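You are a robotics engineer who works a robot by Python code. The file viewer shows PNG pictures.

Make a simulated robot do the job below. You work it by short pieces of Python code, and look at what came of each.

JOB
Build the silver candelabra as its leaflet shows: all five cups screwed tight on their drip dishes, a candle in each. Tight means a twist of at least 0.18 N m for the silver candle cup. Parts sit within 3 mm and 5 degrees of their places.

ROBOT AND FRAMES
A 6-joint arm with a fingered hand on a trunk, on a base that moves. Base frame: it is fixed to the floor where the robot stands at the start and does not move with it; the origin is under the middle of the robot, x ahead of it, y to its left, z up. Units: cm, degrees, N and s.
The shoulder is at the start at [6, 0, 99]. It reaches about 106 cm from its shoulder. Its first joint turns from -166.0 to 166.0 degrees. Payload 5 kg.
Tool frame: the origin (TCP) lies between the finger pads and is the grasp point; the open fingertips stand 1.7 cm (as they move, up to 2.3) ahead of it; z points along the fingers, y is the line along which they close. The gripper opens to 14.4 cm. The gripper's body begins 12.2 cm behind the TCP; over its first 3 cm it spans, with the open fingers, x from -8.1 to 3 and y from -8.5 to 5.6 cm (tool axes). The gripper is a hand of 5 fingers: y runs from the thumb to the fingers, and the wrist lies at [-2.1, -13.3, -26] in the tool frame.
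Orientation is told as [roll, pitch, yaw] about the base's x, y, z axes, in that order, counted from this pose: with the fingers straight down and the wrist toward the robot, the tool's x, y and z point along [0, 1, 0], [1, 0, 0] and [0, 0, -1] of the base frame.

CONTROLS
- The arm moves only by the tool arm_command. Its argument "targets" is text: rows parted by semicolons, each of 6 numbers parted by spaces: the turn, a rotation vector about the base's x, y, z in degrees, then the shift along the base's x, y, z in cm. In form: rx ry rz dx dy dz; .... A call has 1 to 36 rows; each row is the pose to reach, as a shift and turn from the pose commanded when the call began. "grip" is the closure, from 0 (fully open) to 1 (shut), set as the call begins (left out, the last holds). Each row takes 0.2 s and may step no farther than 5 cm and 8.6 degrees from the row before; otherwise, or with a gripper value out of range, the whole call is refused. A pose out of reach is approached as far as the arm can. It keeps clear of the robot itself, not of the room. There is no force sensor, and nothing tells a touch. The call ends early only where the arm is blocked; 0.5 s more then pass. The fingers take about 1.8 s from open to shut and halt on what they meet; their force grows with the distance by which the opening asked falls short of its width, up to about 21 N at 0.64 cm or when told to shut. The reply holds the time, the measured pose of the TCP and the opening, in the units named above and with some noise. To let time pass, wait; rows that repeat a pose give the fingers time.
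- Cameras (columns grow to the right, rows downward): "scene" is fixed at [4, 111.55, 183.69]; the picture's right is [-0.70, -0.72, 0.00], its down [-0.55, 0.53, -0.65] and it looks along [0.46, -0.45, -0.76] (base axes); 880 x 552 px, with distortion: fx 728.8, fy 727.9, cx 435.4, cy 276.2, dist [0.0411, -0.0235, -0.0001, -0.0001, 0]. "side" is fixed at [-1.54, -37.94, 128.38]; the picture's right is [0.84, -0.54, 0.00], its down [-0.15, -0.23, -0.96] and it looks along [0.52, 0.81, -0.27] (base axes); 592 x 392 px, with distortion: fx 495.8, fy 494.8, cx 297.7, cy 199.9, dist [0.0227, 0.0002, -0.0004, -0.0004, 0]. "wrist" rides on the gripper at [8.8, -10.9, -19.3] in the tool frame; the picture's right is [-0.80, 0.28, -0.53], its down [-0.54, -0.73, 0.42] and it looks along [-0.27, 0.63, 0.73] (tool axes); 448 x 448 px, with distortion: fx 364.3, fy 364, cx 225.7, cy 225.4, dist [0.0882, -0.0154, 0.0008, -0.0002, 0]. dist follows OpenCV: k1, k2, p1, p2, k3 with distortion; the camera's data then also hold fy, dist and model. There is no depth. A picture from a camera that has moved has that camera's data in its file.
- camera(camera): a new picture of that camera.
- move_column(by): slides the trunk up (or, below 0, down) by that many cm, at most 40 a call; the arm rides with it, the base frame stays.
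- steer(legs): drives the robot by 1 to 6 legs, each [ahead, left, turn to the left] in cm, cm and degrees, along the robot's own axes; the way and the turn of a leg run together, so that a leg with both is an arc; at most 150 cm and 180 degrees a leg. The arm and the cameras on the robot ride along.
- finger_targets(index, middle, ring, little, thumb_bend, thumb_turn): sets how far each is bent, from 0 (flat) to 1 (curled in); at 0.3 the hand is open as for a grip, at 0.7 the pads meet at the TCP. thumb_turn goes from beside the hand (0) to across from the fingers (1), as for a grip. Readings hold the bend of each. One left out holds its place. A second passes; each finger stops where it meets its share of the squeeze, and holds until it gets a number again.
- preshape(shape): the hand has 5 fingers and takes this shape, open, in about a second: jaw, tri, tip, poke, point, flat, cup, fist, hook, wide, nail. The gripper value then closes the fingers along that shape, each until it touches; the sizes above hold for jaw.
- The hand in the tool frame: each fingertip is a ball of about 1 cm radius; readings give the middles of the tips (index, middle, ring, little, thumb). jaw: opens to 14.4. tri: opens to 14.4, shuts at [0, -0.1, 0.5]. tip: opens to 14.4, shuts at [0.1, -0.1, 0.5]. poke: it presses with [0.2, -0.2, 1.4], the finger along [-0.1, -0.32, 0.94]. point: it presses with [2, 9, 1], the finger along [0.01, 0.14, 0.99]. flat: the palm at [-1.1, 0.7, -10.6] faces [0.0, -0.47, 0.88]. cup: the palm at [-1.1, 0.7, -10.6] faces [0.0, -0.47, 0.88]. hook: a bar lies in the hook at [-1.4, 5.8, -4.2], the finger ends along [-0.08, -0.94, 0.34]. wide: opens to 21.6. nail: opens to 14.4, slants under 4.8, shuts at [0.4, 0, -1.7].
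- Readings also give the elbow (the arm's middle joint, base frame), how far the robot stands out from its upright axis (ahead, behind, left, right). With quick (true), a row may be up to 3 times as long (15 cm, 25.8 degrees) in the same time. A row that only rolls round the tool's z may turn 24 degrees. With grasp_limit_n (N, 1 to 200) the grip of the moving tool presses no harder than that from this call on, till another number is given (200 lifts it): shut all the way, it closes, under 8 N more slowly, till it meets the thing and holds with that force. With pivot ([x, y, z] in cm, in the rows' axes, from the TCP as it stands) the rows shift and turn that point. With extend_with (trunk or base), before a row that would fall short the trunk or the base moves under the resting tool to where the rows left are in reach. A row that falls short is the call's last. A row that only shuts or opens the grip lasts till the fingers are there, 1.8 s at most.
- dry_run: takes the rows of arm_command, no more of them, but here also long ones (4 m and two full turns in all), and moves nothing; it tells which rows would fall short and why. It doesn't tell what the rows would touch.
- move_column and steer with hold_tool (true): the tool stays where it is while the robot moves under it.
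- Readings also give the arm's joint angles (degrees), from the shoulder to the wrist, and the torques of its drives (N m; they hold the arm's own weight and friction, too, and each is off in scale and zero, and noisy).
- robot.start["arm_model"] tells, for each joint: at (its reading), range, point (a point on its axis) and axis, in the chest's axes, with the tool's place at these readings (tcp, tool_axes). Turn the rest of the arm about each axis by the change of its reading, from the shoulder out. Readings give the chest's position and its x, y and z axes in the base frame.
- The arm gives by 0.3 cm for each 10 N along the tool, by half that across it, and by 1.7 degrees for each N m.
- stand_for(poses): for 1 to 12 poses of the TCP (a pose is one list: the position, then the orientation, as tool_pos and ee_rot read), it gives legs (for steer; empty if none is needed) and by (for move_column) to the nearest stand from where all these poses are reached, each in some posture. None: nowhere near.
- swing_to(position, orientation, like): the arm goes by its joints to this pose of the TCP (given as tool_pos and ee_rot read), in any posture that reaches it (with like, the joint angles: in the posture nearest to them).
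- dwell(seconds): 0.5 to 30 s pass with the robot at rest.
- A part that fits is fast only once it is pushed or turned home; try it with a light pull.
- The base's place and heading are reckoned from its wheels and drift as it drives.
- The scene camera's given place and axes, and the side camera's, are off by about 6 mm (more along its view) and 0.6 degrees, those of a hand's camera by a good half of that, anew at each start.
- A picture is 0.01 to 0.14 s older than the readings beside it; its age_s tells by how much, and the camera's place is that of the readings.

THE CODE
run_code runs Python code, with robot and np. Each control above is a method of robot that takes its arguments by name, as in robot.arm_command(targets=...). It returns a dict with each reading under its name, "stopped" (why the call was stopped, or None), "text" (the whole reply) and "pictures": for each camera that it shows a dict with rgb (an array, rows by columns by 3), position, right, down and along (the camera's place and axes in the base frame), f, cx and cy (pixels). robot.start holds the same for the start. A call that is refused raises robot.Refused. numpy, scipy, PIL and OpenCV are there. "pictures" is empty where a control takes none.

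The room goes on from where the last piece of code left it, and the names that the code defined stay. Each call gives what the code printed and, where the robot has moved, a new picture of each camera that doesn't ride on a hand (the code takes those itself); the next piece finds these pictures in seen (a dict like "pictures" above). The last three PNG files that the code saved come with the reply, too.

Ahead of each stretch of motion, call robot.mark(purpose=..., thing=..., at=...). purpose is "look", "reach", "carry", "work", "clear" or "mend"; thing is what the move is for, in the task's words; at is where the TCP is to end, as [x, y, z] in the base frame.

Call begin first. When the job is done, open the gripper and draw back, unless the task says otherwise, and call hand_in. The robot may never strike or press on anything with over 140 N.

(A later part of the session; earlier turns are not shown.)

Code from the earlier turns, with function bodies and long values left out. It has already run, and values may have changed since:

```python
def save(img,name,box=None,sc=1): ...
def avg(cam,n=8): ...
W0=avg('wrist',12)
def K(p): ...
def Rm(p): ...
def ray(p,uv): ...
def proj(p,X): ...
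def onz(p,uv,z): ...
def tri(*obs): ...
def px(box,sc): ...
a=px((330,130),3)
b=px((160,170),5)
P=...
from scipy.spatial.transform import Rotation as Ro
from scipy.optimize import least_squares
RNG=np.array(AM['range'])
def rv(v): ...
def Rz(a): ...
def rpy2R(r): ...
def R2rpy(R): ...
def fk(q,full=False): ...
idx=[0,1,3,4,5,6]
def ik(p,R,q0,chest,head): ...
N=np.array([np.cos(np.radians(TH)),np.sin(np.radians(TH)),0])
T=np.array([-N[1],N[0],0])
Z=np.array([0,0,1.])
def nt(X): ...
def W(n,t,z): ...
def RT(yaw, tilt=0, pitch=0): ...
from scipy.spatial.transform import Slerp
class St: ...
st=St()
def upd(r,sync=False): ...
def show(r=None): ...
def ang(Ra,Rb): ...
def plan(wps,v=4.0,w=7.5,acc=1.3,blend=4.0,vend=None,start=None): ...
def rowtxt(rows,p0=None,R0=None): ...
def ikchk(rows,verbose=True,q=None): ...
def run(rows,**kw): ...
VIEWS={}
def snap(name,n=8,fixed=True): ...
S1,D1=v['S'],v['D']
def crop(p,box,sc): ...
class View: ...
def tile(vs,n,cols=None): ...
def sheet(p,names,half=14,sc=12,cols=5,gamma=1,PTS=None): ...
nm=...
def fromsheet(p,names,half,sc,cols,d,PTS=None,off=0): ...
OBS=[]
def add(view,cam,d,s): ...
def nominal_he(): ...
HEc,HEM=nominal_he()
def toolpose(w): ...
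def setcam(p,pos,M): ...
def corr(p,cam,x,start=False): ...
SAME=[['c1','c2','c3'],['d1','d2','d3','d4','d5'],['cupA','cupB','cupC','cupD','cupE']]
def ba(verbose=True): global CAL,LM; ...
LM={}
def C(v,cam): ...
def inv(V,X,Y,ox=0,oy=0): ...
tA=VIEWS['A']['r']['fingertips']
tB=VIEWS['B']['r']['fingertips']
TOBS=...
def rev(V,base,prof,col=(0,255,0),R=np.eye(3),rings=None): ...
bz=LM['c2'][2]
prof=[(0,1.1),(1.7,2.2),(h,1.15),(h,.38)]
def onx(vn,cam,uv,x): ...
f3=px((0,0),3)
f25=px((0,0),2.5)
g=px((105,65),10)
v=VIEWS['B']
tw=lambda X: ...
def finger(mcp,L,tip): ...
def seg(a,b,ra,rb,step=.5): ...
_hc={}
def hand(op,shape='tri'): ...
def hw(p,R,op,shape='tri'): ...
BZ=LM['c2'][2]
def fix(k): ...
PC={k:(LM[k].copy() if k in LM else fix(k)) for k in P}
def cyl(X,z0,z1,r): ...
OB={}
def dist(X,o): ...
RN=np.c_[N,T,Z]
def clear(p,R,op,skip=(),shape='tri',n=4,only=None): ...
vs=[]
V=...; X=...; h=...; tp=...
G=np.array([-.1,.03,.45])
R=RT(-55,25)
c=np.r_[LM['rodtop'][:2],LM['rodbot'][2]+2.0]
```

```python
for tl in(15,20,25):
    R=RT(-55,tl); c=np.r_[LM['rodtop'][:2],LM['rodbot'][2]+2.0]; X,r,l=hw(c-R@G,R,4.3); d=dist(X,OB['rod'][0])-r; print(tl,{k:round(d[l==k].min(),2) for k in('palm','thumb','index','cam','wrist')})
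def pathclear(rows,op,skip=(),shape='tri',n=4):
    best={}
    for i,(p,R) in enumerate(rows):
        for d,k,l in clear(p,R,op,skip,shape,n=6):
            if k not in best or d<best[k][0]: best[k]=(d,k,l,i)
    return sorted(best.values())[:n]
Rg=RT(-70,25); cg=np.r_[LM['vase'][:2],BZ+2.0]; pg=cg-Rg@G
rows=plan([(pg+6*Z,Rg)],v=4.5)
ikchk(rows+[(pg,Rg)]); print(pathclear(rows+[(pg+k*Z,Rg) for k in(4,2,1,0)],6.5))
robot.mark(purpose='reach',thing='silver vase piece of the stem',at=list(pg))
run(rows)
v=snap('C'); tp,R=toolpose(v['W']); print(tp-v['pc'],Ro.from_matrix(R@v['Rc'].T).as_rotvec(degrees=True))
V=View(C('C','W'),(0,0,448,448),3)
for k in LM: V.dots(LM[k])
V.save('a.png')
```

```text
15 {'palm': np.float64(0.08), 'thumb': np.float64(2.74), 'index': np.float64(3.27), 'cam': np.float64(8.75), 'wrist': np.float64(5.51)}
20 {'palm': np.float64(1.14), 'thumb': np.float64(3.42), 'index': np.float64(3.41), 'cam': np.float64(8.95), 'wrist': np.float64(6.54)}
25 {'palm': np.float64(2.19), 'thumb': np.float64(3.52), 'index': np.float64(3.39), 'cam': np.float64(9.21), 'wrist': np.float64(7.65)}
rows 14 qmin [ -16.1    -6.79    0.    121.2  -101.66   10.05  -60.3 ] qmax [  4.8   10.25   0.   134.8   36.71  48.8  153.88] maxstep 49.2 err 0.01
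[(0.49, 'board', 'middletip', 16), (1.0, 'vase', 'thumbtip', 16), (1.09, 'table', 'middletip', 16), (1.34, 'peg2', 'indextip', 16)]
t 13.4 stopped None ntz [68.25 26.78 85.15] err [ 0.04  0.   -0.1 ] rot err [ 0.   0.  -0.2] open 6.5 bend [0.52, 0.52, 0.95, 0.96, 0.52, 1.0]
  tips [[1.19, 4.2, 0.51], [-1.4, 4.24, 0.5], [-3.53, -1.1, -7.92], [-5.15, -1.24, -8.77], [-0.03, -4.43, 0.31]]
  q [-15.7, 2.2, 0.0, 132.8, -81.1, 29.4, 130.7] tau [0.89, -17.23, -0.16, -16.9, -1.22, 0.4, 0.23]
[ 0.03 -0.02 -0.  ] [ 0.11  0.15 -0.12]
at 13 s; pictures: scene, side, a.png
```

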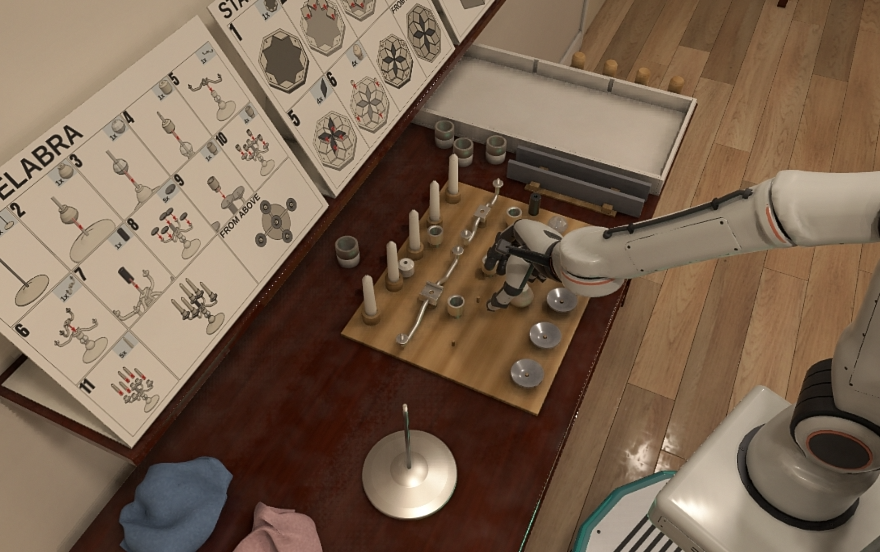

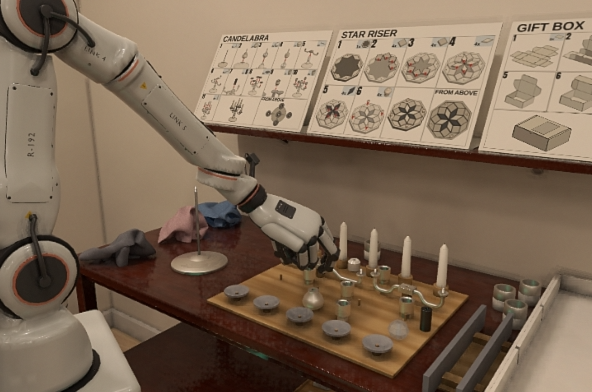

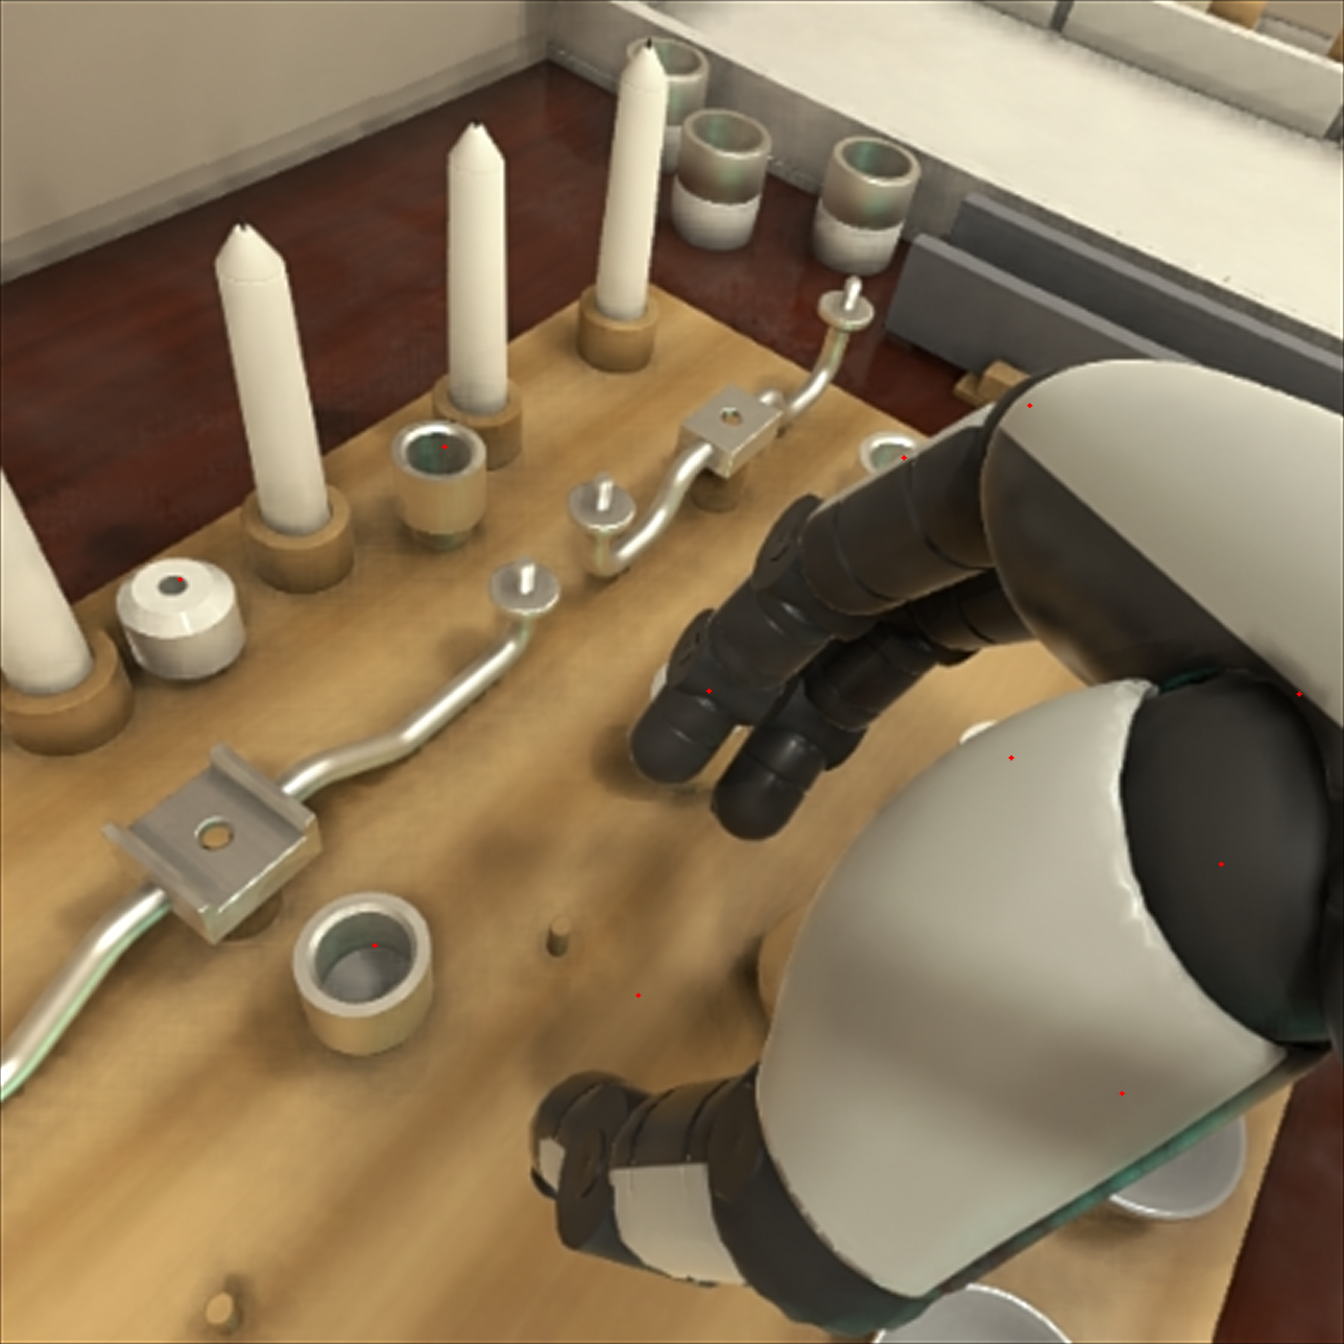

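```python
v=VIEWS['C']
tile([View(C('C','S'),(470,240,600,370),6,gamma=.8).ticks(),View(C('C','D'),(275,250,362,337),9,gamma=.8).ticks()],'a.png')
d=np.abs(v['D']['rgbf']-D1['rgbf']).max(2); save(np.clip(d*6,0,255).astype(np.uint8),'b.png',(190,200,480,380),4)
d=np.abs(v['S']['rgbf']-S1['rgbf']).max(2); save(np.clip(d*6,0,255).astype(np.uint8),'c.png',(330,140,630,420),4)
Q=ikchk(rows,q=np.array(VIEWS['B']['r']['joint angles'])); print(Q)
print(st.r['text'])
```

```text
rows 13 qmin [-16.07  -6.79   0.   121.2  -81.54  10.03 -60.3 ] qmax [  4.8    2.27   0.   134.81  36.72  48.8  131.05] maxstep 49.3 err 0.01
[[  4.8   -3.7    0.   121.2   32.5   48.8  -60.3 ]
 [  4.43  -4.22   0.   122.09  33.11  47.04 -58.89]
 [  4.02  -4.79   0.   123.53  34.27  43.6  -55.47]
 [  3.21  -5.58   0.   125.71  35.78  38.09 -49.65]
 [  1.82  -6.36   0.   128.3   36.72  30.82 -40.85]
 [  0.01  -6.79   0.   130.58  35.33  23.41 -29.32]
 [ -2.16  -6.77   0.   132.43  28.31  16.4  -12.13]
 [ -4.61  -6.25   0.   133.78   6.86  10.91  18.99]
 [ -7.25  -5.19   0.   134.59 -34.77  10.03  68.26]
 [ -9.97  -3.58   0.   134.81 -63.98  14.43 102.73]
 [-12.58  -1.5    0.   134.42 -75.77  20.55 118.92]
 [-14.48   0.39   0.   133.73 -79.8   25.44 126.31]
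 [-15.61   1.71   0.   133.11 -81.14  28.5  129.77]
 [-16.07   2.27   0.   132.83 -81.54  29.74 131.05]]
time: 13.4
tool_pos: [55.23, 48.22, 85.15]
ee_rot: [25.0, 0.0, -50.5]
opening: 6.5
shape: tri
bend: [0.52, 0.52, 0.95, 0.96, 0.52, 1.0]
fingertips: [[1.19, 4.2, 0.51], [-1.4, 4.24, 0.5], [-3.53, -1.1, -7.92], [-5.15, -1.24, -8.77], [-0.03, -4.43, 0.31]]
joint angles: [-15.7, 2.2, 0.0, 132.8, -81.1, 29.4, 130.7]
joint torques: [0.89, -17.23, -0.16, -16.9, -1.22, 0.4, 0.23]
elbow: [5.98, 41.58, 134.14]
joints allow a turn about the tool's z of: [180.0, -10.0]
trunk travel left (down, up): [-39.9, 19.1]
robot x, y, heading: [-4.88, 40.39, -0.1]
stands out: [65.9, 31.9, 31.9, 31.9]
chest position: [-4.96, 40.23, 99.03]
chest axes: [[1.0, -0.0026, -0.0006], [0.0026, 1.0, -0.0006], [0.0006, 0.0006, 1.0]]
at 13 s; pictures: a.png, b.png, c.png
```

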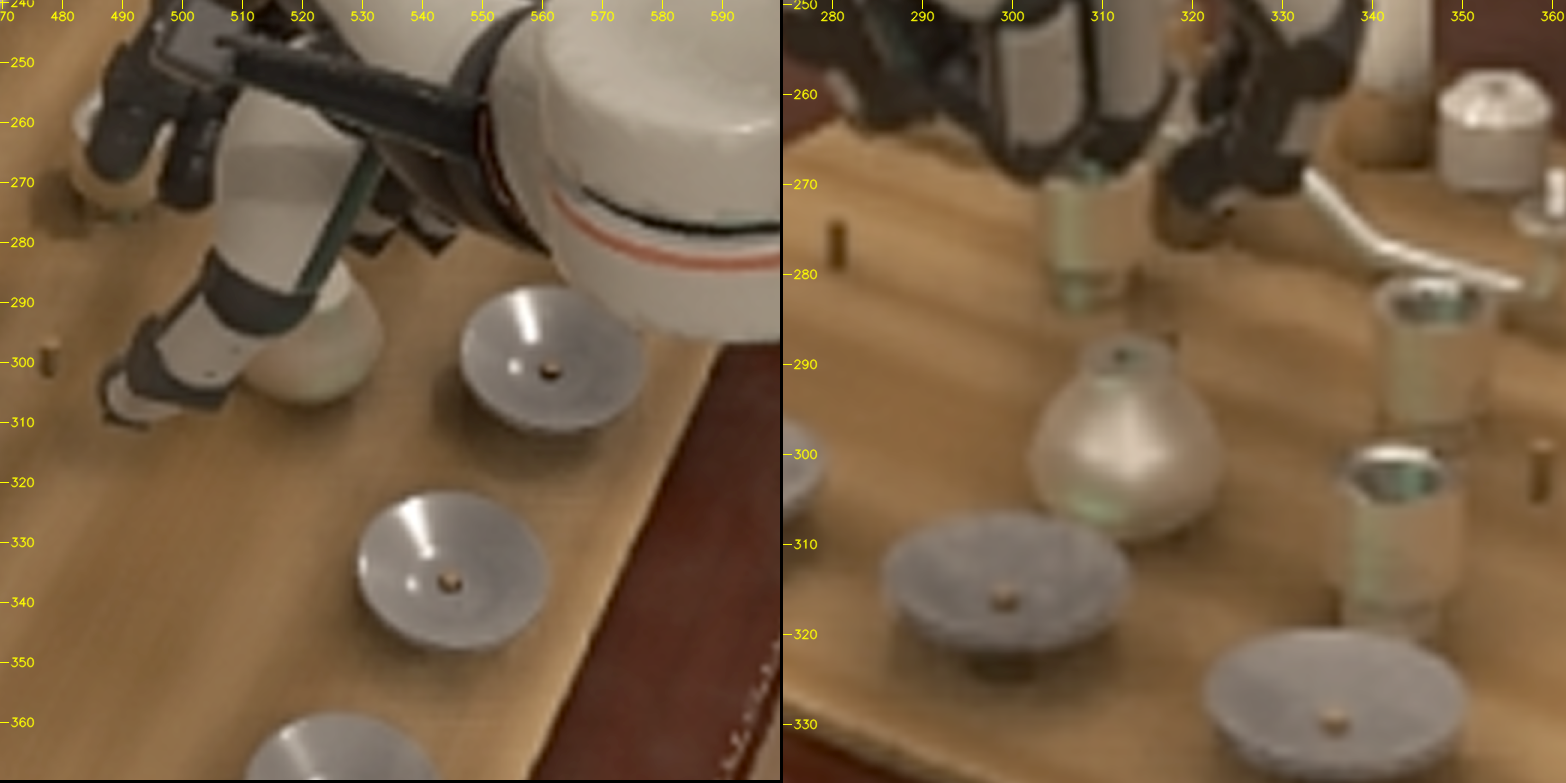

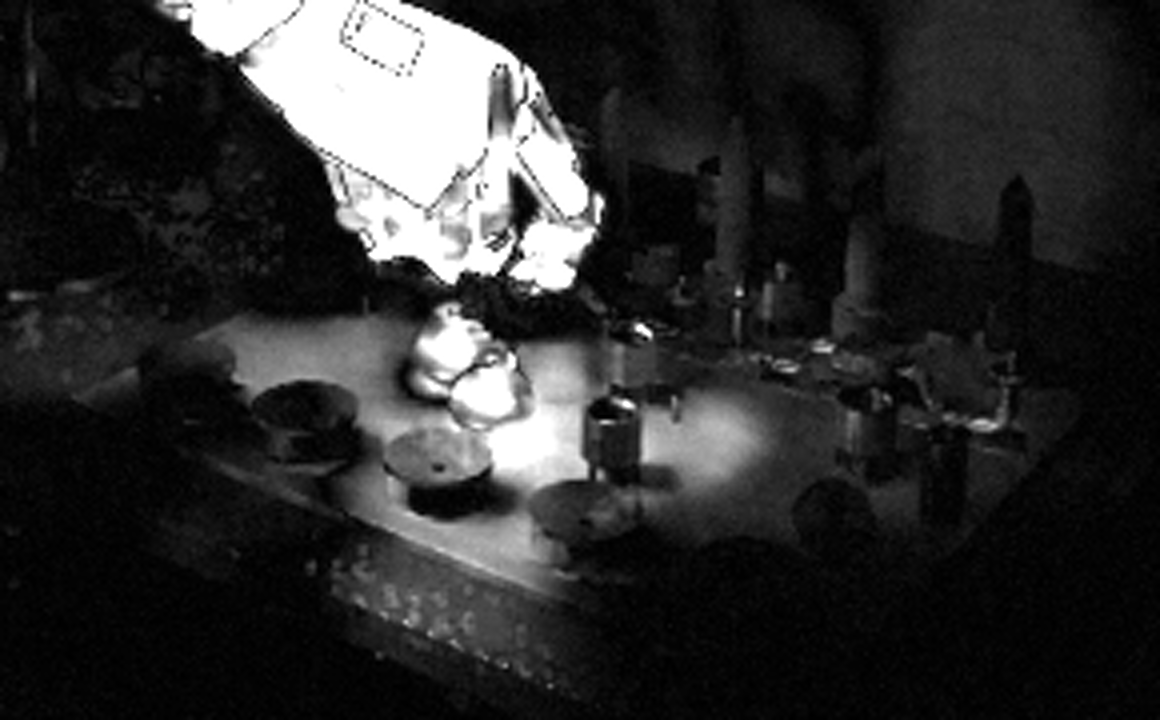

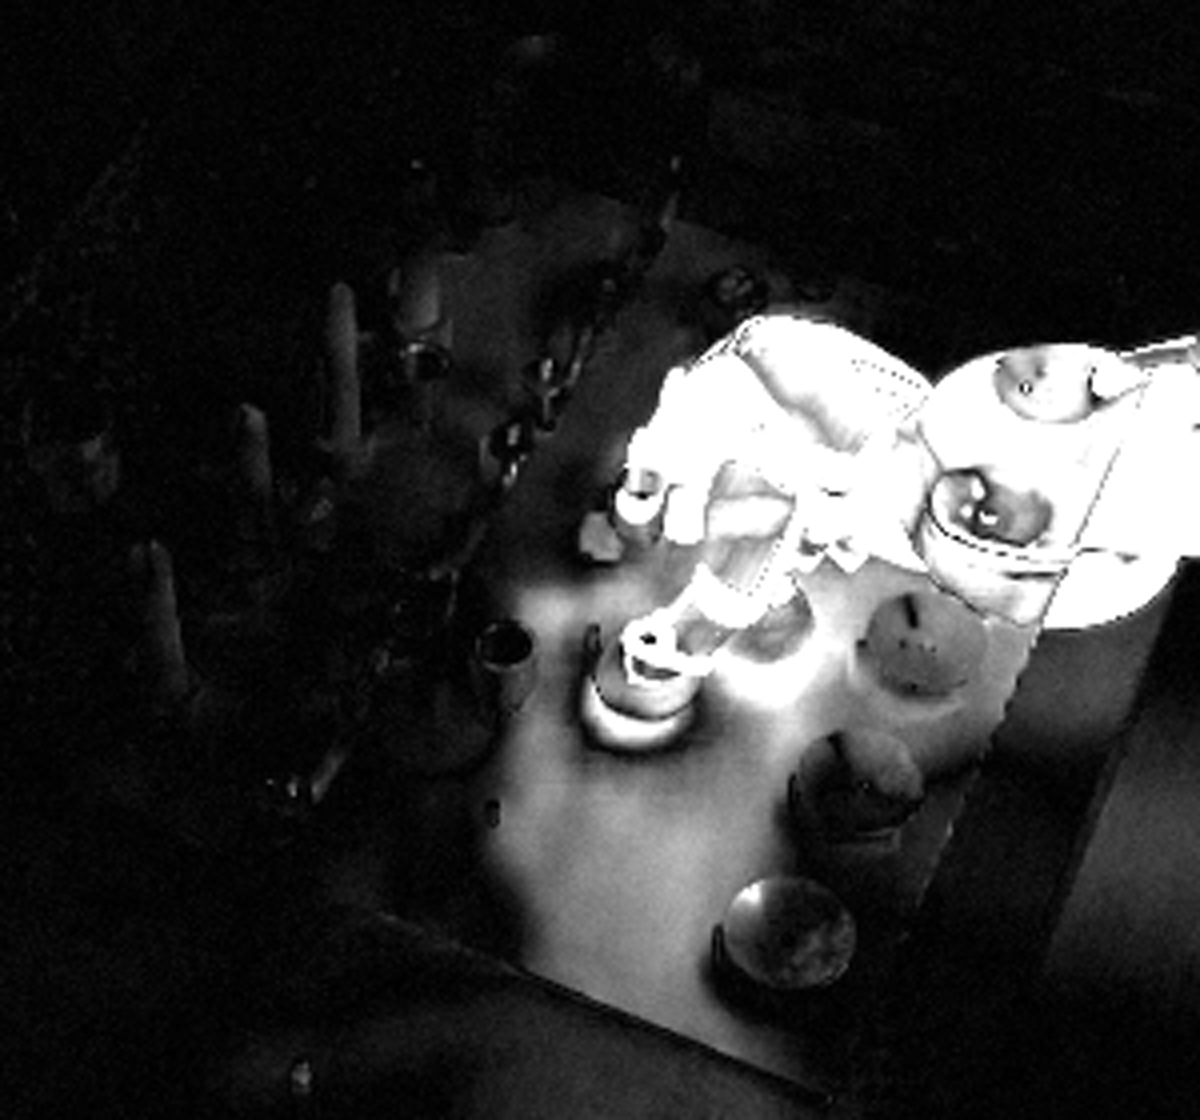

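```python
nmC=['collar','cupA','cupE','Lhub','Shub','Lb','Sa','Sb','peg1','peg2','k3','k4','k5','cupD']
pC=C('C','W'); PC0={k:v.copy() for k,v in PC.items()}
tile(sheet(pC,nmC,20,8,PTS=PC0),'a.png',5)
tile([View(C('C','D'),center=(312,297),half=16,sc=20).ticks(5),View(C('C','S'),center=(520,295),half=20,sc=16).ticks(5)],'b.png')
```

```text
at 13 s; pictures: a.png, b.png
```

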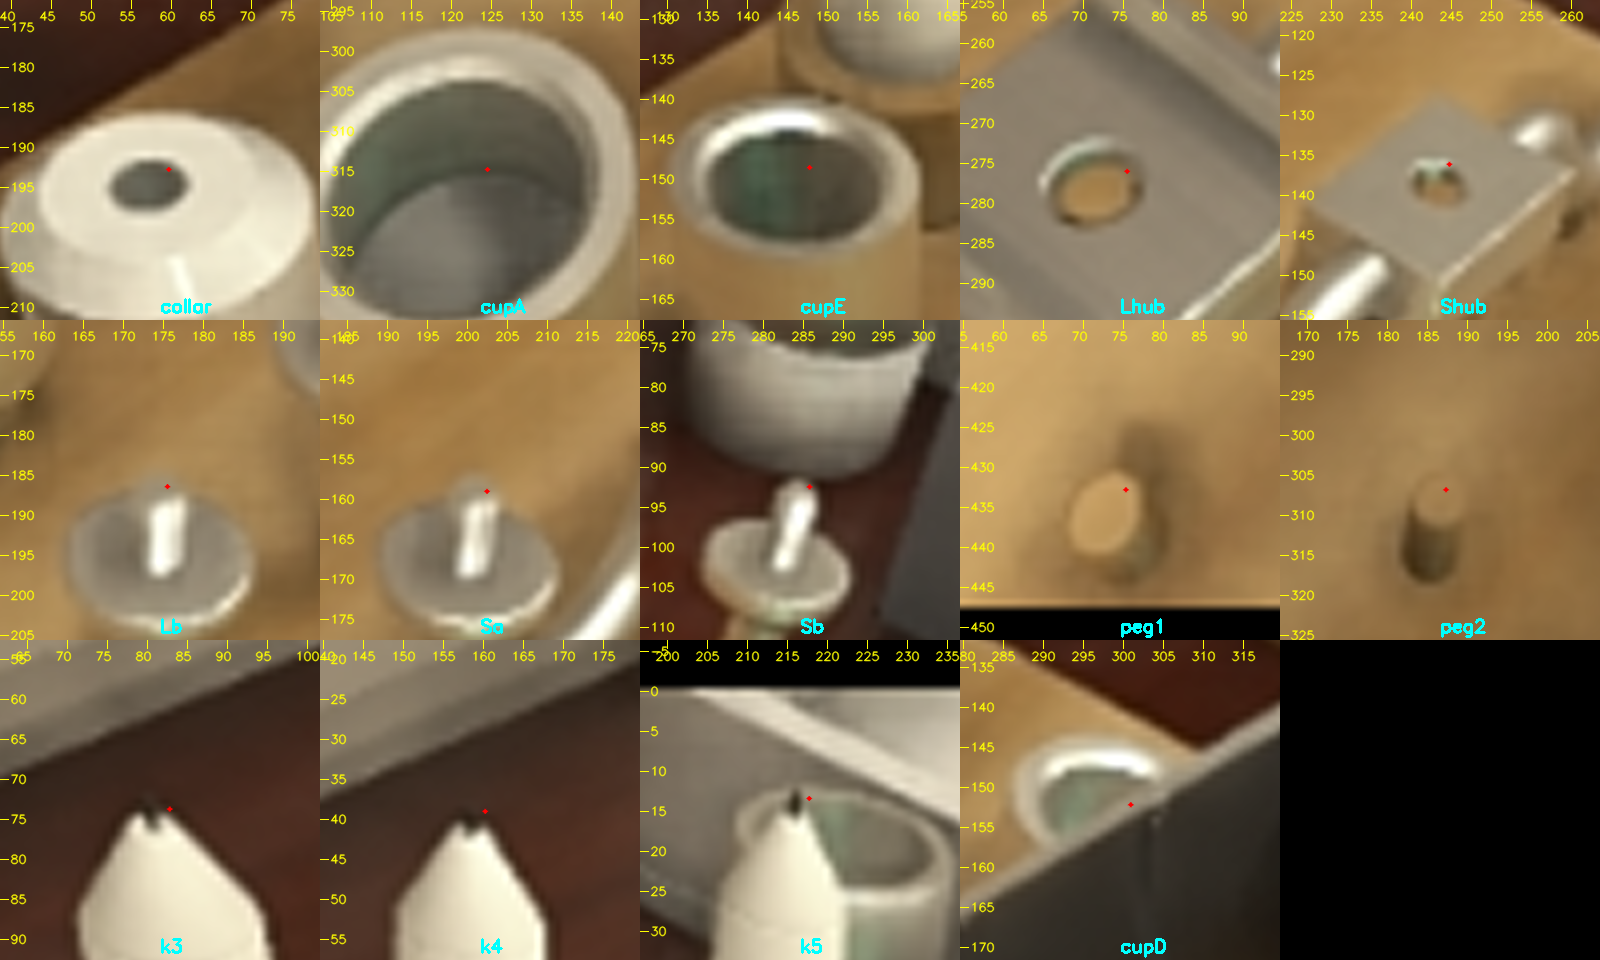

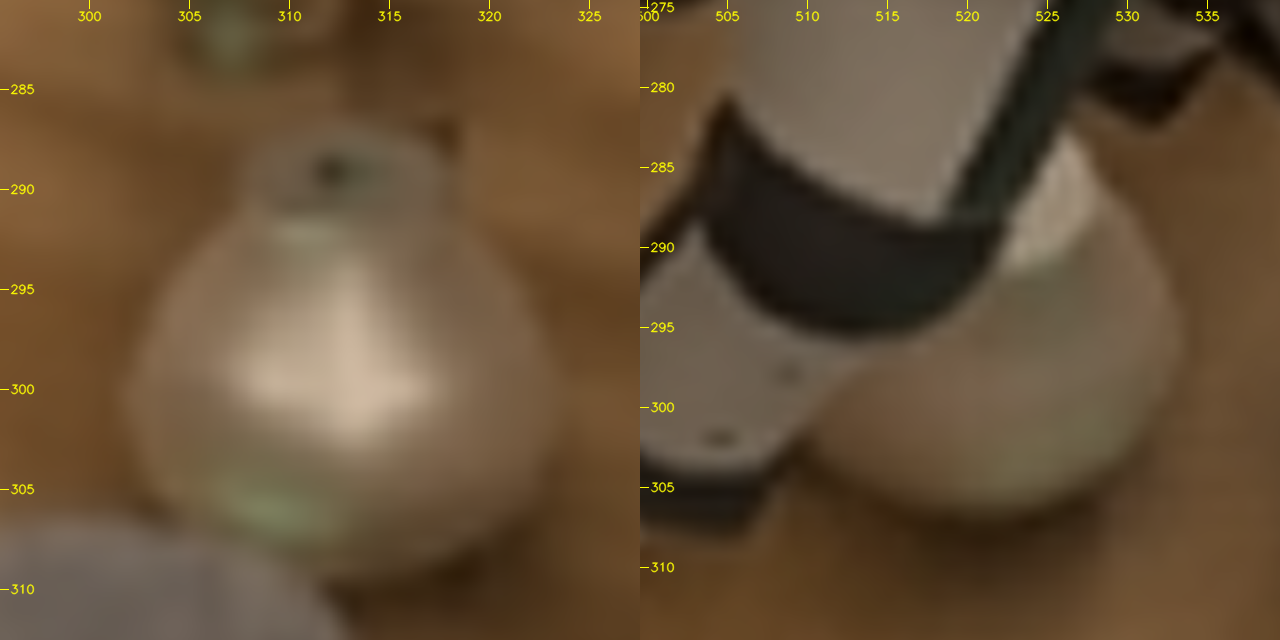

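```python
add('C','W',fromsheet(pC,nmC,20,8,5,dict(collar=(149,186),cupE=(800,175),Lhub=(1091,182),Shub=(1438,181),peg1=(1105,514),k3=(149,820),k4=(469,828),k5=(796,813)),PTS=PC0),.4)
add('C','W',dict(cupA=(120.5,318.0)),.4)
add('drv','S',fromsheet(S1,nm,12,11,6,dict(Lhub=(1194,936),Shub=(1465,936),k1=(405,1203),k2=(676,1202),k3=(941,1200),k4=(1204,1197),k5=(1464,1198))),.4)
add('drv','D',fromsheet(D1,nm,10,13,6,dict(k1=(409,1180),k2=(657,1182),k3=(928,1180),k4=(1182,1181),k5=(1447,1182))),.3)
add('start','W',fromsheet(W0,['rodbot','c1','c2','d1','d2','k3','k4','k5','vase','collar','cupA','cupB','cupE','La','peg1'],16,10,5,dict(k3=(138,481),k4=(453,479),k5=(778,481))),.4)
add('B','W',fromsheet(VIEWS['B']['W'],['c1','k1','La','peg1'],16,10,5,dict(k1=(424,141),peg1=(1088,158))),.4)
SAME.append(['k1','k2','k3','k4','k5'])
def projf(p,X):
    c=(np.atleast_2d(X)-p['position'])@Rm(p).T; x=c[:,0]/c[:,2]; y=c[:,1]/c[:,2]; k1,k2,p1,p2,k3=p['dist']; r2=x*x+y*y; f=1+k1*r2+k2*r2*r2
    return np.c_[p['f']*(x*f+2*p1*x*y+p2*(r2+2*x*x))+p['cx'],p['fy']*(y*f+p1*(r2+2*y*y)+2*p2*x*y)+p['cy']]
proj=lambda p,X: projf(p,np.array(X,float)).squeeze()
DV={}
def ba(verbose=True,sp=.05,sr=.08):
    global CAL,LM
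    names=sorted({o[2] for o in OBS}); vws=sorted({o[0] for o in OBS+TOBS if o[1]=='W' or not isinstance(o[2],str)})
    nl=len(names)*3
    x0=np.r_[CAL,np.concatenate([LM[k] if k in LM else PC[k] for k in names]),np.zeros(6*len(vws))]
    sig=np.r_[[.5]*3,[.5]*3,[.5]*3,[.5]*3,[.25]*3,[.3]*3,.6,.6,.5]
    TP={k:toolpose(VIEWS[k]['W']) for k in vws}
    grp={}
    for i,o in enumerate(OBS+TOBS): grp.setdefault((o[0],o[1]),[]).append(i)
    AO=OBS+TOBS; UV=np.array([o[3] for o in AO]); SG=np.array([o[4] for o in AO])[:,None]
    def res(x,det=False):
        L=dict(zip(names,x[21:21+nl].reshape(-1,3))); dv=dict(zip(vws,x[21+nl:].reshape(-1,6))); out=np.zeros((len(AO),2))
        HM=HEM@rv(x[15:18]).T; tp={}
        for k in vws:
            p,R=TP[k]; p=p+dv[k][:3]; R=rv(dv[k][3:])@R
            if k=='start': Q=Rz(x[20]); p=Q@p+np.r_[x[18:20],0]; R=Q@R
            tp[k]=(p,R)
        fx={c:corr(VIEWS['drv'][c],c,x) for c in'SD'}
        for (vw,cam),ii in grp.items():
            c=fx[cam] if cam in'SD' else setcam(W0,tp[vw][0]+tp[vw][1]@(HEc+x[12:15]),HM@tp[vw][1].T)
            X=np.array([L[AO[i][2]] if isinstance(AO[i][2],str) else tp[vw][0]+tp[vw][1]@np.array(AO[i][2]) for i in ii])
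            out[ii]=projf(c,X)
        r=(out-UV)/SG
        if det: return r
        r=[r.ravel(),x[:21]/sig,(x[21+nl:].reshape(-1,6)/np.r_[[sp]*3,[sr]*3]).ravel()]
        for g in SAME: z=np.array([L[k][2] for k in g]); r.append((z-z.mean())/.02)
        r.append((L['rodtop']-L['rodbot'])[:2]/.02)
        return np.concatenate(r)
    s=least_squares(res,x0,loss='soft_l1',f_scale=2); x=s.x
    CAL=x[:21]; LM.update(dict(zip(names,x[21:21+nl].reshape(-1,3)))); DV.update(dict(zip(vws,x[21+nl:].reshape(-1,6))))
    cov=np.linalg.inv(s.jac.T@s.jac); sd=np.sqrt(np.diag(cov))
    if verbose:
        print('cost',s.cost,'n',len(s.fun)-len(x)); print('cal',CAL); print('sd ',sd[:21])
        print(' | '.join(f'{k} {nt(LM[k])}' for k in names))
        for k in vws:
            v=VIEWS[k]; print(k,'dv',DV[k],' reading-cam',v['p']-TP[k][0],Ro.from_matrix(v['R']@TP[k][1].T).as_rotvec(degrees=True),(' cmd-cam',v['pc']-TP[k][0],Ro.from_matrix(v['Rc']@TP[k][1].T).as_rotvec(degrees=True)) if 'pc' in v else '')
        for o,r in zip(AO,res(x,True)):
            if np.abs(r).max()>1.8: print('  out',o[:3],r*o[4])
ba(sp=.001,sr=.001); ba(sp=.08,sr=.12)
for uv in[(312.7,289.2)]: print(nt(onz(C('C','D'),uv,LM['vase'][2])))
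print(nt(onz(C('C','S'),(521.4,286.2),LM['vase'][2])),tri((C('C','S'),(521.4,286.2)),(C('C','D'),(312.7,289.2))))
```

```text
cost 43.72171922158594 n 128
cal [-0.56  0.63  0.59  0.21  0.    0.37  0.04 -0.38 -0.12 -0.05 -0.04  0.31  0.12  0.45  0.24  0.01 -0.03  0.15 -0.16  0.38  0.01]
sd  [0.21 0.17 0.27 0.09 0.1  0.08 0.23 0.21 0.27 0.1  0.11 0.11 0.06 0.05 0.08 0.05 0.06 0.07 0.12 0.11 0.09]
Lhub [79.24 29.96 80.71] | Shub [79.58  6.54 80.5 ] | c1 [91.16 43.04 76.72] | c2 [53.2  42.74 76.72] | c3 [53.55 -3.3  76.71] | collar [87.23 25.03 79.8 ] | cupA [74.25 29.86 80.54] | cupB [72.68 17.99 80.55] | cupC [64.45 13.75 80.54] | cupD [73.59  4.04 80.54] | cupE [85.51 15.66 80.55] | d1 [57.4  37.33 78.35] | d2 [57.45 28.58 78.36] | d3 [57.53 19.68 78.36] | d4 [57.66 10.88 78.36] | d5 [57.75  2.04 78.36] | k1 [87.77 37.66 89.09] | k2 [87.73 28.81 89.08] | k3 [87.86 20.03 89.08] | k4 [87.94 11.2  89.08] | k5 [87.96  2.41 89.08] | peg1 [71.61 36.38 78.47] | rodbot [67.46 61.25 78.6 ] | rodtop [67.46 61.26 97.5 ] | sleeve [71.24 -1.34 81.31] | vase [68.51 26.93 81.01]
A dv [ 0. -0.  0. -0. -0.  0.]  reading-cam [-0.09 -0.03  0.07] [-0.11 -0.02  0.09] (' cmd-cam', array([-0.11, -0.17,  0.14]), array([-0.14, -0.24,  0.09]))
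B dv [-0.  0. -0.  0.  0.  0.]  reading-cam [-0.02  0.15 -0.03] [ 0.03 -0.02 -0.02] (' cmd-cam', array([-0.07,  0.16, -0.04]), array([ 0.  , -0.24,  0.08]))
C dv [ 0. -0.  0. -0. -0.  0.]  reading-cam [ 0.    0.04 -0.09] [-0.11 -0.15 -0.08] (' cmd-cam', array([-0.03,  0.02,  0.  ]), array([-0.11, -0.15,  0.12]))
drv dv [-0. -0. -0.  0.  0. -0.]  reading-cam [-0.04 -0.1  -0.01] [-0.14  0.03 -0.11] (' cmd-cam', array([-0.04, -0.1 , -0.01]), array([-0.14,  0.03, -0.11]))
start dv [-0.  0.  0.  0. -0. -0.]  reading-cam [ 0.11 -0.03  0.02] [ 0.24 -0.02  0.03] 
  out ('drv', 'W', 'rodtop') [-0.19  1.15]
  out ('drv', 'W', 'c1') [-0.25  1.14]
  out ('start', 'W', 'cupE') [0.11 0.75]
  out ('A', 'S', [1.17, 8.05, 0.46]) [ 2.16 -0.73]
  out ('B', 'S', [1.19, 4.2, 0.51]) [ 2.05 -0.87]
  out ('B', 'S', [-0.03, -4.43, 0.31]) [ 1.83 -1.67]
cost 24.711089548367823 n 128
cal [-0.38  0.54  0.38  0.15  0.06  0.32  0.07 -0.02 -0.17 -0.03 -0.04  0.3   0.04  0.34  0.12  0.07  0.    0.15 -0.06  0.37  0.03]
sd  [0.24 0.2  0.3  0.1  0.11 0.11 0.27 0.29 0.27 0.1  0.12 0.14 0.08 0.08 0.09 0.1  0.1  0.12 0.2  0.17 0.16]
Lhub [79.04 29.99 80.87] | Shub [79.32  6.77 80.79] | c1 [90.87 43.06 76.93] | c2 [53.1  42.74 76.93] | c3 [53.41 -3.12 76.92] | collar [86.97 25.1  80.  ] | cupA [74.04 29.91 80.75] | cupB [72.49 18.07 80.75] | cupC [64.28 13.86 80.75] | cupD [73.37  4.19 80.75] | cupE [85.27 15.76 80.75] | d1 [57.25 37.37 78.56] | d2 [57.32 28.63 78.57] | d3 [57.39 19.77 78.57] | d4 [57.51 11.   78.57] | d5 [57.59  2.2  78.57] | k1 [87.49 37.7  89.24] | k2 [87.48 28.87 89.24] | k3 [87.61 20.11 89.24] | k4 [87.69 11.32 89.24] | k5 [87.71  2.57 89.24] | peg1 [71.41 36.39 78.65] | rodbot [67.34 61.19 78.8 ] | rodtop [67.34 61.2  97.62] | sleeve [71.03 -1.17 81.51] | vase [68.32 27.01 81.22]
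A dv [ 0.07 -0.01  0.02 -0.04 -0.    0.03]  reading-cam [-0.09 -0.03  0.07] [-0.11 -0.02  0.09] (' cmd-cam', array([-0.11, -0.17,  0.14]), array([-0.14, -0.24,  0.09]))
B dv [-0.03  0.15 -0.07  0.01  0.05 -0.03]  reading-cam [-0.02  0.15 -0.03] [ 0.03 -0.02 -0.02] (' cmd-cam', array([-0.07,  0.16, -0.04]), array([ 0.  , -0.24,  0.08]))
C dv [-0.   -0.09  0.02 -0.03 -0.03  0.04]  reading-cam [ 0.    0.04 -0.09] [-0.11 -0.15 -0.08] (' cmd-cam', array([-0.03,  0.02,  0.  ]), array([-0.11, -0.15,  0.12]))
drv dv [-0.02 -0.04 -0.01 -0.01  0.04 -0.1 ]  reading-cam [-0.04 -0.1  -0.01] [-0.14  0.03 -0.11] (' cmd-cam', array([-0.04, -0.1 , -0.01]), array([-0.14,  0.03, -0.11]))
start dv [-0.    0.01  0.03  0.01 -0.05 -0.  ]  reading-cam [ 0.11 -0.03  0.02] [ 0.24 -0.02  0.03] 
  out ('B', 'W', 'cupA') [-0.13 -0.75]
  out ('start', 'W', 'cupE') [0.06 0.77]
[64.72 21.76 81.22]
[64.7  21.81 81.22] (array([53.59, 42.32, 81.2 ]), [array([-0. , -0.1]), array([-0.1,  0.1])])
at 13 s; pictures: none, as the robot has not moved
```

```python
HEc,HEM=nominal_he()
def fused(v):
    tp,R=toolpose(v['W']); ps=[tp,v['p']]; Rs=[R,v['R']]
    if 'pc' in v and not v.get('contact'): ps.append(v['pc']); Rs.append(v['Rc'])
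    return np.mean(ps,0),Ro.from_matrix(np.array(Rs)).mean().as_matrix()
_tpcam=toolpose
def refuse():
    for k,v in VIEWS.items():
        w=v['W']; w.pop('tp',None); w['tp']=fused(v)
def toolpose(w): return w['tp'] if 'tp' in w else _tpcam(w)
refuse(); ba(sp=.05,sr=.08)
def C(v,cam):
    vv=VIEWS[v] if isinstance(v,str) else v; p=vv[cam]
    if cam=='W':
        tp,R=TPV(v); return setcam(p,tp+R@(HEc+CAL[12:15]),HEM@rv(CAL[15:18]).T@R.T)
    return corr(p,cam,CAL)
def TPV(v):
    vv=VIEWS[v] if isinstance(v,str) else v; tp,R=toolpose(vv['W'])
    if isinstance(v,str) and v in DV: tp=tp+DV[v][:3]; R=rv(DV[v][3:])@R
    return tp,R
def snap(name,n=8,contact=False):
    v={'W':avg('wrist',n),'p':st.p.copy(),'R':st.R.copy(),'pc':st.pc.copy(),'Rc':st.Rc.copy(),'r':st.log[-1],'contact':contact}
    v['S']=avg('scene',5); v['D']=avg('side',5); v['W']['tp']=fused(v); VIEWS[name]=v; DV.pop(name,None); return v
def retime(rows,jmax=8.):
    """subdivide so that no joint steps over jmax"""
    Q=ikchk(rows,False); allr=[(st.pc,st.Rc)]+list(rows)
    c=np.maximum(1,np.abs(np.diff(Q,axis=0)).max(1)/jmax)
    if c.max()<=1.001: return rows
    S=np.r_[0,np.cumsum(c)]; m=int(np.ceil(S[-1])); sl=Slerp(S,Ro.from_matrix(np.array([r[1] for r in allr]))); Pp=np.array([r[0] for r in allr])
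    return [(np.array([np.interp(s,S,Pp[:,k]) for k in range(3)]),sl(min(s,S[-1])).as_matrix()) for s in np.linspace(0,S[-1],m+1)[1:]]
def prep(wps,op,skip=(),shape='tri',minc=.25,**kw):
    rows=retime(plan(wps,**kw)); Q=ikchk(rows); cl=pathclear(rows,op,skip,shape); print('  clear',cl)
    ok=np.abs(np.diff(Q,axis=0)).max()<11 and np.abs(Q[:,5]).min()>15 and (Q[:,idx]>RNG[idx,0]+2).all() and (Q[:,idx]<RNG[idx,1]-2).all() and cl[0][0]>=minc
    ok=ok and np.linalg.norm(fk(Q[-1])[0]-Rz(st.r['robot x, y, heading'][2]).T@(rows[-1][0]-np.array(st.r['chest position'])))<.2
    print('  OK' if ok else '  NOT OK'); return rows,ok
def go(wps,op,skip=(),shape='tri',minc=.25,arm={},**kw):
    rows,ok=prep(wps,op,skip,shape,minc,**kw)
    if not ok: raise RuntimeError('path refused by my guard')
    return run(rows,**arm)
def rebuild():
    global BZ
    BZ=LM['c2'][2]
    for k in P: PC[k]=LM[k].copy() if k in LM else fix(k)
rebuild()
VX=onz(C('C','S'),(521.4,286.2),LM['vase'][2]); print(nt(VX),nt(onz(C('C','D'),(312.7,289.2),LM['vase'][2])))
def setob():
    for k in'ABCDE': OB['cup'+k]=[cyl(PC['cup'+k],BZ,BZ+3.85,1.52)]
    for k in'12345': OB['d'+k]=[cyl(PC['d'+k],BZ+1.2,BZ+2.5,2.95)]; OB['k'+k]=[cyl(PC['k'+k],BZ,BZ+2.2,1.7),cyl(PC['k'+k],BZ,BZ+11.3,1.08),cyl(PC['k'+k],BZ,BZ+12.7,.4)]
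    OB['board']=[('box',W(72,20,BZ-1),RN,np.array([19,23.2,1]))]; OB['table']=[('box',W(80,20,BZ-1.6),RN,np.array([33,100,1]))]
setob()
OB['vase']=[cyl(VX,BZ,BZ+2.6,2.4),cyl(VX,BZ,BZ+4.35,1.3)]
ch=np.array(st.r['chest position'])
for tl in(20,25):
  for yaw in range(-110,-20,10):
    R=RT(yaw,tl); p=np.r_[VX[:2],BZ+1.95]-R@G; q,e=ik(p,R,st.r['joint angles'],ch,-.1)
    print(tl,yaw,q[4:],clear(p,R,6.5,['vase','board','table'],n=2))
```

```text
cost 25.648398343582585 n 128
cal [-0.48  0.44  0.33  0.16  0.05  0.41  0.23  0.01 -0.18 -0.03 -0.05  0.38  0.02  0.34  0.16  0.03  0.06  0.1  -0.05  0.26  0.08]
sd  [0.22 0.18 0.28 0.09 0.11 0.1  0.25 0.26 0.27 0.1  0.12 0.12 0.07 0.07 0.09 0.08 0.08 0.09 0.17 0.14 0.13]
Lhub [79.03 30.05 80.93] | Shub [79.36  6.83 80.8 ] | c1 [90.85 43.12 76.98] | c2 [53.09 42.74 76.98] | c3 [53.47 -3.08 76.97] | collar [86.96 25.17 80.05] | cupA [74.04 29.96 80.79] | cupB [72.5  18.12 80.79] | cupC [64.31 13.9  80.79] | cupD [73.41  4.26 80.79] | cupE [85.28 15.84 80.8 ] | d1 [57.26 37.38 78.6 ] | d2 [57.33 28.66 78.61] | d3 [57.42 19.8  78.6 ] | d4 [57.55 11.03 78.61] | d5 [57.64  2.24 78.61] | k1 [87.47 37.75 89.28] | k2 [87.47 28.93 89.28] | k3 [87.6  20.19 89.27] | k4 [87.7  11.4  89.27] | k5 [87.73  2.65 89.28] | peg1 [71.44 36.42 78.63] | rodbot [67.29 61.21 78.86] | rodtop [67.29 61.21 97.64] | sleeve [71.07 -1.1  81.55] | vase [68.32 27.05 81.26]
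A dv [ 0.04  0.01 -0.    0.02  0.02  0.02]  reading-cam [-0.02  0.04  0.01] [-0.04  0.08  0.03] (' cmd-cam', array([-0.04, -0.1 ,  0.08]), array([-0.06, -0.14,  0.03]))
B dv [-0.03  0.05 -0.04 -0.01  0.05 -0.  ]  reading-cam [ 0.01  0.05 -0.  ] [ 0.01  0.08 -0.04] (' cmd-cam', array([-0.04,  0.06, -0.01]), array([-0.02, -0.14,  0.06]))
C dv [ 0.   -0.05  0.02 -0.01 -0.01  0.02]  reading-cam [ 0.01  0.02 -0.06] [-0.03 -0.04 -0.09] (' cmd-cam', array([-0.02, -0.  ,  0.04]), array([-0.03, -0.04,  0.11]))
drv dv [-0.01 -0.02 -0.   -0.    0.01 -0.04]  reading-cam [-0.01 -0.03  0.  ] [-0.05  0.02 -0.04] (' cmd-cam', array([-0.01, -0.03,  0.  ]), array([-0.05,  0.02, -0.04]))
start dv [-0.    0.    0.02 -0.04 -0.06  0.  ]  reading-cam [ 0.06 -0.01  0.02] [0.11 0.01 0.01] 
  out ('B', 'W', 'cupA') [-0.21 -0.8 ]
  out ('start', 'W', 'cupE') [0.11 0.77]
[64.71 21.85 81.26] [64.73 21.79 81.26]
20 -110 [-72.05  63.   139.86] [(-0.12, 'cupC', 'index'), (0.77, 'd3', 'middle')]
20 -100 [-76.13  54.36 139.09] [(-0.49, 'cupC', 'index'), (1.81, 'd3', 'middletip')]
20 -90 [-80.96  45.31 138.55] [(-0.51, 'cupC', 'middle'), (1.82, 'd3', 'ring')]
20 -80 [-86.85  35.78 138.59] [(-1.43, 'cupC', 'middle'), (1.82, 'd3', 'ring')]
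20 -70 [-94.45  25.85 139.95] [(-1.32, 'cupC', 'middle'), (1.66, 'd2', 'thumbtip')]
20 -60 [-106.98   15.75  145.96] [(-0.61, 'cupC', 'middle'), (1.26, 'd2', 'thumbtip')]
20 -50 [-144.51    6.87  176.33] [(0.6, 'cupC', 'middle'), (0.96, 'cupB', 'index')]
20 -40 [-53.76  -8.46  81.88] [(0.38, 'cupB', 'index'), (0.47, 'cupC', 'ring')]
20 -30 [-80.24 -17.49 102.07] [(0.15, 'cupB', 'index'), (0.47, 'cupC', 'ring')]
25 -110 [-77.18  60.46 149.72] [(-0.03, 'cupC', 'index'), (0.64, 'd3', 'middle')]
25 -100 [-82.63  51.64 150.08] [(-0.43, 'cupC', 'index'), (1.29, 'd3', 'ring')]
25 -90 [-89.47  42.43 151.14] [(-0.48, 'cupC', 'middle'), (1.29, 'd3', 'ring')]
25 -80 [-98.46  32.83 153.71] [(-1.46, 'cupC', 'middle'), (1.29, 'd3', 'ring')]
25 -70 [-111.94   23.11  160.22] [(-1.46, 'cupC', 'middle'), (1.46, 'd3', 'little')]
25 -60 [-137.86   14.39  178.39] [(-0.88, 'cupC', 'middle'), (1.15, 'd2', 'thumbtip')]
25 -50 [-193.24   10.84  223.52] [(0.34, 'cupC', 'middle'), (1.04, 'd2', 'thumbtip')]
25 -40 [-242.63   16.06  258.74] [(-0.06, 'cupC', 'ring'), (0.46, 'cupB', 'index')]
25 -30 [-75.35 -24.49 101.11] [(-0.06, 'cupC', 'ring'), (0.17, 'cupB', 'index')]
at 13 s; pictures: none, as the robot has not moved
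```

```python
def ikn(p,R,zc,seed=None):
    c=ch.copy(); c[2]=zc; best=None
    for s in([seed] if seed is not None else [[0,10,0,100,0,50,0],[0,10,0,100,-60,50,90],[0,10,0,100,50,50,-90]]):
        q,e=ik(p,R,s,c,-.1)
        if q[5]<0: q[5]*=-1;q[4]+=180;q[6]+=180
        q[4:]=(q[4:]+180)%360-180
        if e<.05: return q
    return q*np.nan
for zc in(99,92,86,80):
    print('zc',zc)
    for name,X,yaws,tl in(('vase',np.r_[VX[:2],79],(-70,-50,-30,0),20),('ball',PC['ball'],(-30,0,30,60,90),15),('rodlow',np.r_[LM['rodtop'][:2],81],(-50,-20,0,20),20),('rodhi',np.r_[LM['rodtop'][:2],102],(-50,0),20),('d3',PC['d3'],(-30,0,30),0),('k5',PC['k5'],(0,),0)):
        print('  ',name,[(y,ikn(X,RT(y,tl),zc)[[3,4,5,6]].round().tolist()) for y in yaws])
for yaw in list(range(-60,-40,4))+list(range(-20,100,10)):
    R=RT(yaw,20); p=np.r_[VX[:2],BZ+1.9]-R@G
    print(yaw,clear(p,R,6.2,['vase','board','table'],n=2))
```

```text
zc 99
   vase [(-70, [136.0, -96.0, 26.0, 141.0]), (-50, [137.0, -144.0, 7.0, -177.0]), (-30, [133.0, 93.0, 18.0, -89.0]), (0, [120.0, 55.0, 45.0, -94.0])]
   ball [(-30, [110.0, 57.0, 28.0, -74.0]), (0, [94.0, 37.0, 57.0, -95.0]), (30, [73.0, 17.0, 86.0, -116.0]), (60, [49.0, -7.0, 116.0, -143.0]), (90, [nan, nan, nan, nan])]
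   rodlow [(-50, [120.0, -76.0, 48.0, 130.0]), (-20, [127.0, -86.0, 17.0, 125.0]), (0, [126.0, 82.0, 5.0, -57.0]), (20, [120.0, 66.0, 25.0, -72.0])]
   rodhi [(-50, [106.0, -62.0, 69.0, 93.0]), (0, [112.0, -2.0, 36.0, 11.0])]
   d3 [(-30, [141.0, -71.0, 5.0, 74.0]), (0, [137.0, 65.0, 24.0, -104.0]), (30, [126.0, 44.0, 49.0, -125.0])]
   k5 [(0, [52.0, 9.0, 57.0, -58.0])]
zc 92
   vase [(-70, [134.0, -71.0, 29.0, 113.0]), (-50, [135.0, -32.0, 8.0, 63.0]), (-30, [131.0, 55.0, 20.0, -50.0]), (0, [118.0, 44.0, 50.0, -83.0])]
   ball [(-30, [108.0, 41.0, 34.0, -59.0]), (0, [92.0, 30.0, 63.0, -89.0]), (30, [70.0, 13.0, 92.0, -114.0]), (60, [45.0, -12.0, 126.0, -145.0]), (90, [nan, nan, nan, nan])]
   rodlow [(-50, [117.0, -69.0, 54.0, 117.0]), (-20, [125.0, -56.0, 22.0, 91.0]), (0, [123.0, 17.0, 13.0, 3.0]), (20, [117.0, 45.0, 31.0, -53.0])]
   rodhi [(-50, [98.0, -62.0, 78.0, 83.0]), (0, [104.0, -6.0, 48.0, 10.0])]
   d3 [(-30, [138.0, -22.0, 17.0, 19.0]), (0, [134.0, 40.0, 31.0, -80.0]), (30, [123.0, 34.0, 56.0, -116.0])]
   k5 [(0, [43.0, 3.0, 68.0, -57.0])]
zc 86
   vase [(-70, [130.0, -57.0, 35.0, 94.0]), (-50, [131.0, -18.0, 19.0, 43.0]), (-30, [127.0, 33.0, 27.0, -32.0]), (0, [114.0, 36.0, 56.0, -75.0])]
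   ball [(-30, [105.0, 30.0, 40.0, -50.0]), (0, [88.0, 25.0, 69.0, -85.0]), (30, [67.0, 9.0, 99.0, -113.0]), (60, [38.0, -18.0, 137.0, -148.0]), (90, [nan, nan, nan, nan])]
   rodlow [(-50, [114.0, -65.0, 60.0, 106.0]), (-20, [121.0, -43.0, 30.0, 73.0]), (0, [119.0, 6.0, 23.0, 10.0]), (20, [114.0, 33.0, 37.0, -42.0])]
   rodhi [(-50, [89.0, -63.0, 87.0, 74.0]), (0, [95.0, -10.0, 57.0, 8.0])]
   d3 [(-30, [133.0, -18.0, 28.0, 9.0]), (0, [129.0, 27.0, 39.0, -70.0]), (30, [119.0, 26.0, 64.0, -110.0])]
   k5 [(0, [27.0, -3.0, 81.0, -57.0])]
zc 80
   vase [(-70, [125.0, -50.0, 43.0, 80.0]), (-50, [126.0, -16.0, 30.0, 35.0]), (-30, [122.0, 21.0, 36.0, -22.0]), (0, [110.0, 29.0, 62.0, -69.0])]
   ball [(-30, [100.0, 22.0, 48.0, -45.0]), (0, [83.0, 20.0, 76.0, -82.0]), (30, [60.0, 5.0, 107.0, -112.0]), (60, [24.0, -33.0, 158.0, -158.0]), (90, [nan, nan, nan, nan])]
   rodlow [(-50, [108.0, -63.0, 67.0, 96.0]), (-20, [115.0, -37.0, 38.0, 62.0]), (0, [114.0, -0.0, 33.0, 11.0]), (20, [108.0, 23.0, 45.0, -35.0])]
   rodhi [(-50, [79.0, -66.0, 96.0, 65.0]), (0, [85.0, -14.0, 68.0, 6.0])]
   d3 [(-30, [128.0, -18.0, 39.0, 3.0]), (0, [124.0, 17.0, 48.0, -64.0]), (30, [114.0, 20.0, 71.0, -106.0])]
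   k5 [(0, [nan, nan, nan, nan])]
-60 [(-0.66, 'cupC', 'middle'), (1.3, 'd2', 'thumbtip')]
-56 [(-0.19, 'cupC', 'middle'), (1.22, 'd2', 'thumbtip')]
-52 [(0.31, 'cupC', 'middle'), (1.17, 'd2', 'thumbtip')]
-48 [(0.65, 'cupC', 'ring'), (0.91, 'cupB', 'index')]
-44 [(0.48, 'cupC', 'ring'), (0.68, 'cupB', 'index')]
-20 [(-0.24, 'cupB', 'middle'), (0.37, 'd3', 'thumbtip')]
-10 [(-0.96, 'cupB', 'middle'), (-0.26, 'd3', 'thumbtip')]
0 [(-0.87, 'cupB', 'middle'), (-0.64, 'd3', 'thumbtip')]
10 [(-0.94, 'd3', 'thumbtip'), (-0.0, 'cupB', 'middle')]
20 [(-0.92, 'd3', 'thumbtip'), (0.87, 'cupB', 'ring')]
30 [(-0.58, 'd3', 'thumbtip'), (0.49, 'cupB', 'ring')]
40 [(-0.02, 'd3', 'thumbtip'), (0.47, 'cupB', 'ring')]
50 [(0.65, 'd3', 'thumbtip'), (0.77, 'cupB', 'little')]
60 [(0.51, 'cupC', 'thumb'), (0.82, 'cupB', 'little')]
70 [(0.04, 'cupC', 'thumb'), (1.19, 'cupB', 'little')]
80 [(-0.1, 'cupC', 'thumbtip'), (1.5, 'cupB', 'little')]
90 [(0.18, 'cupC', 'thumbtip'), (1.92, 'cupB', 'little')]
at 13 s; pictures: none, as the robot has not moved
```

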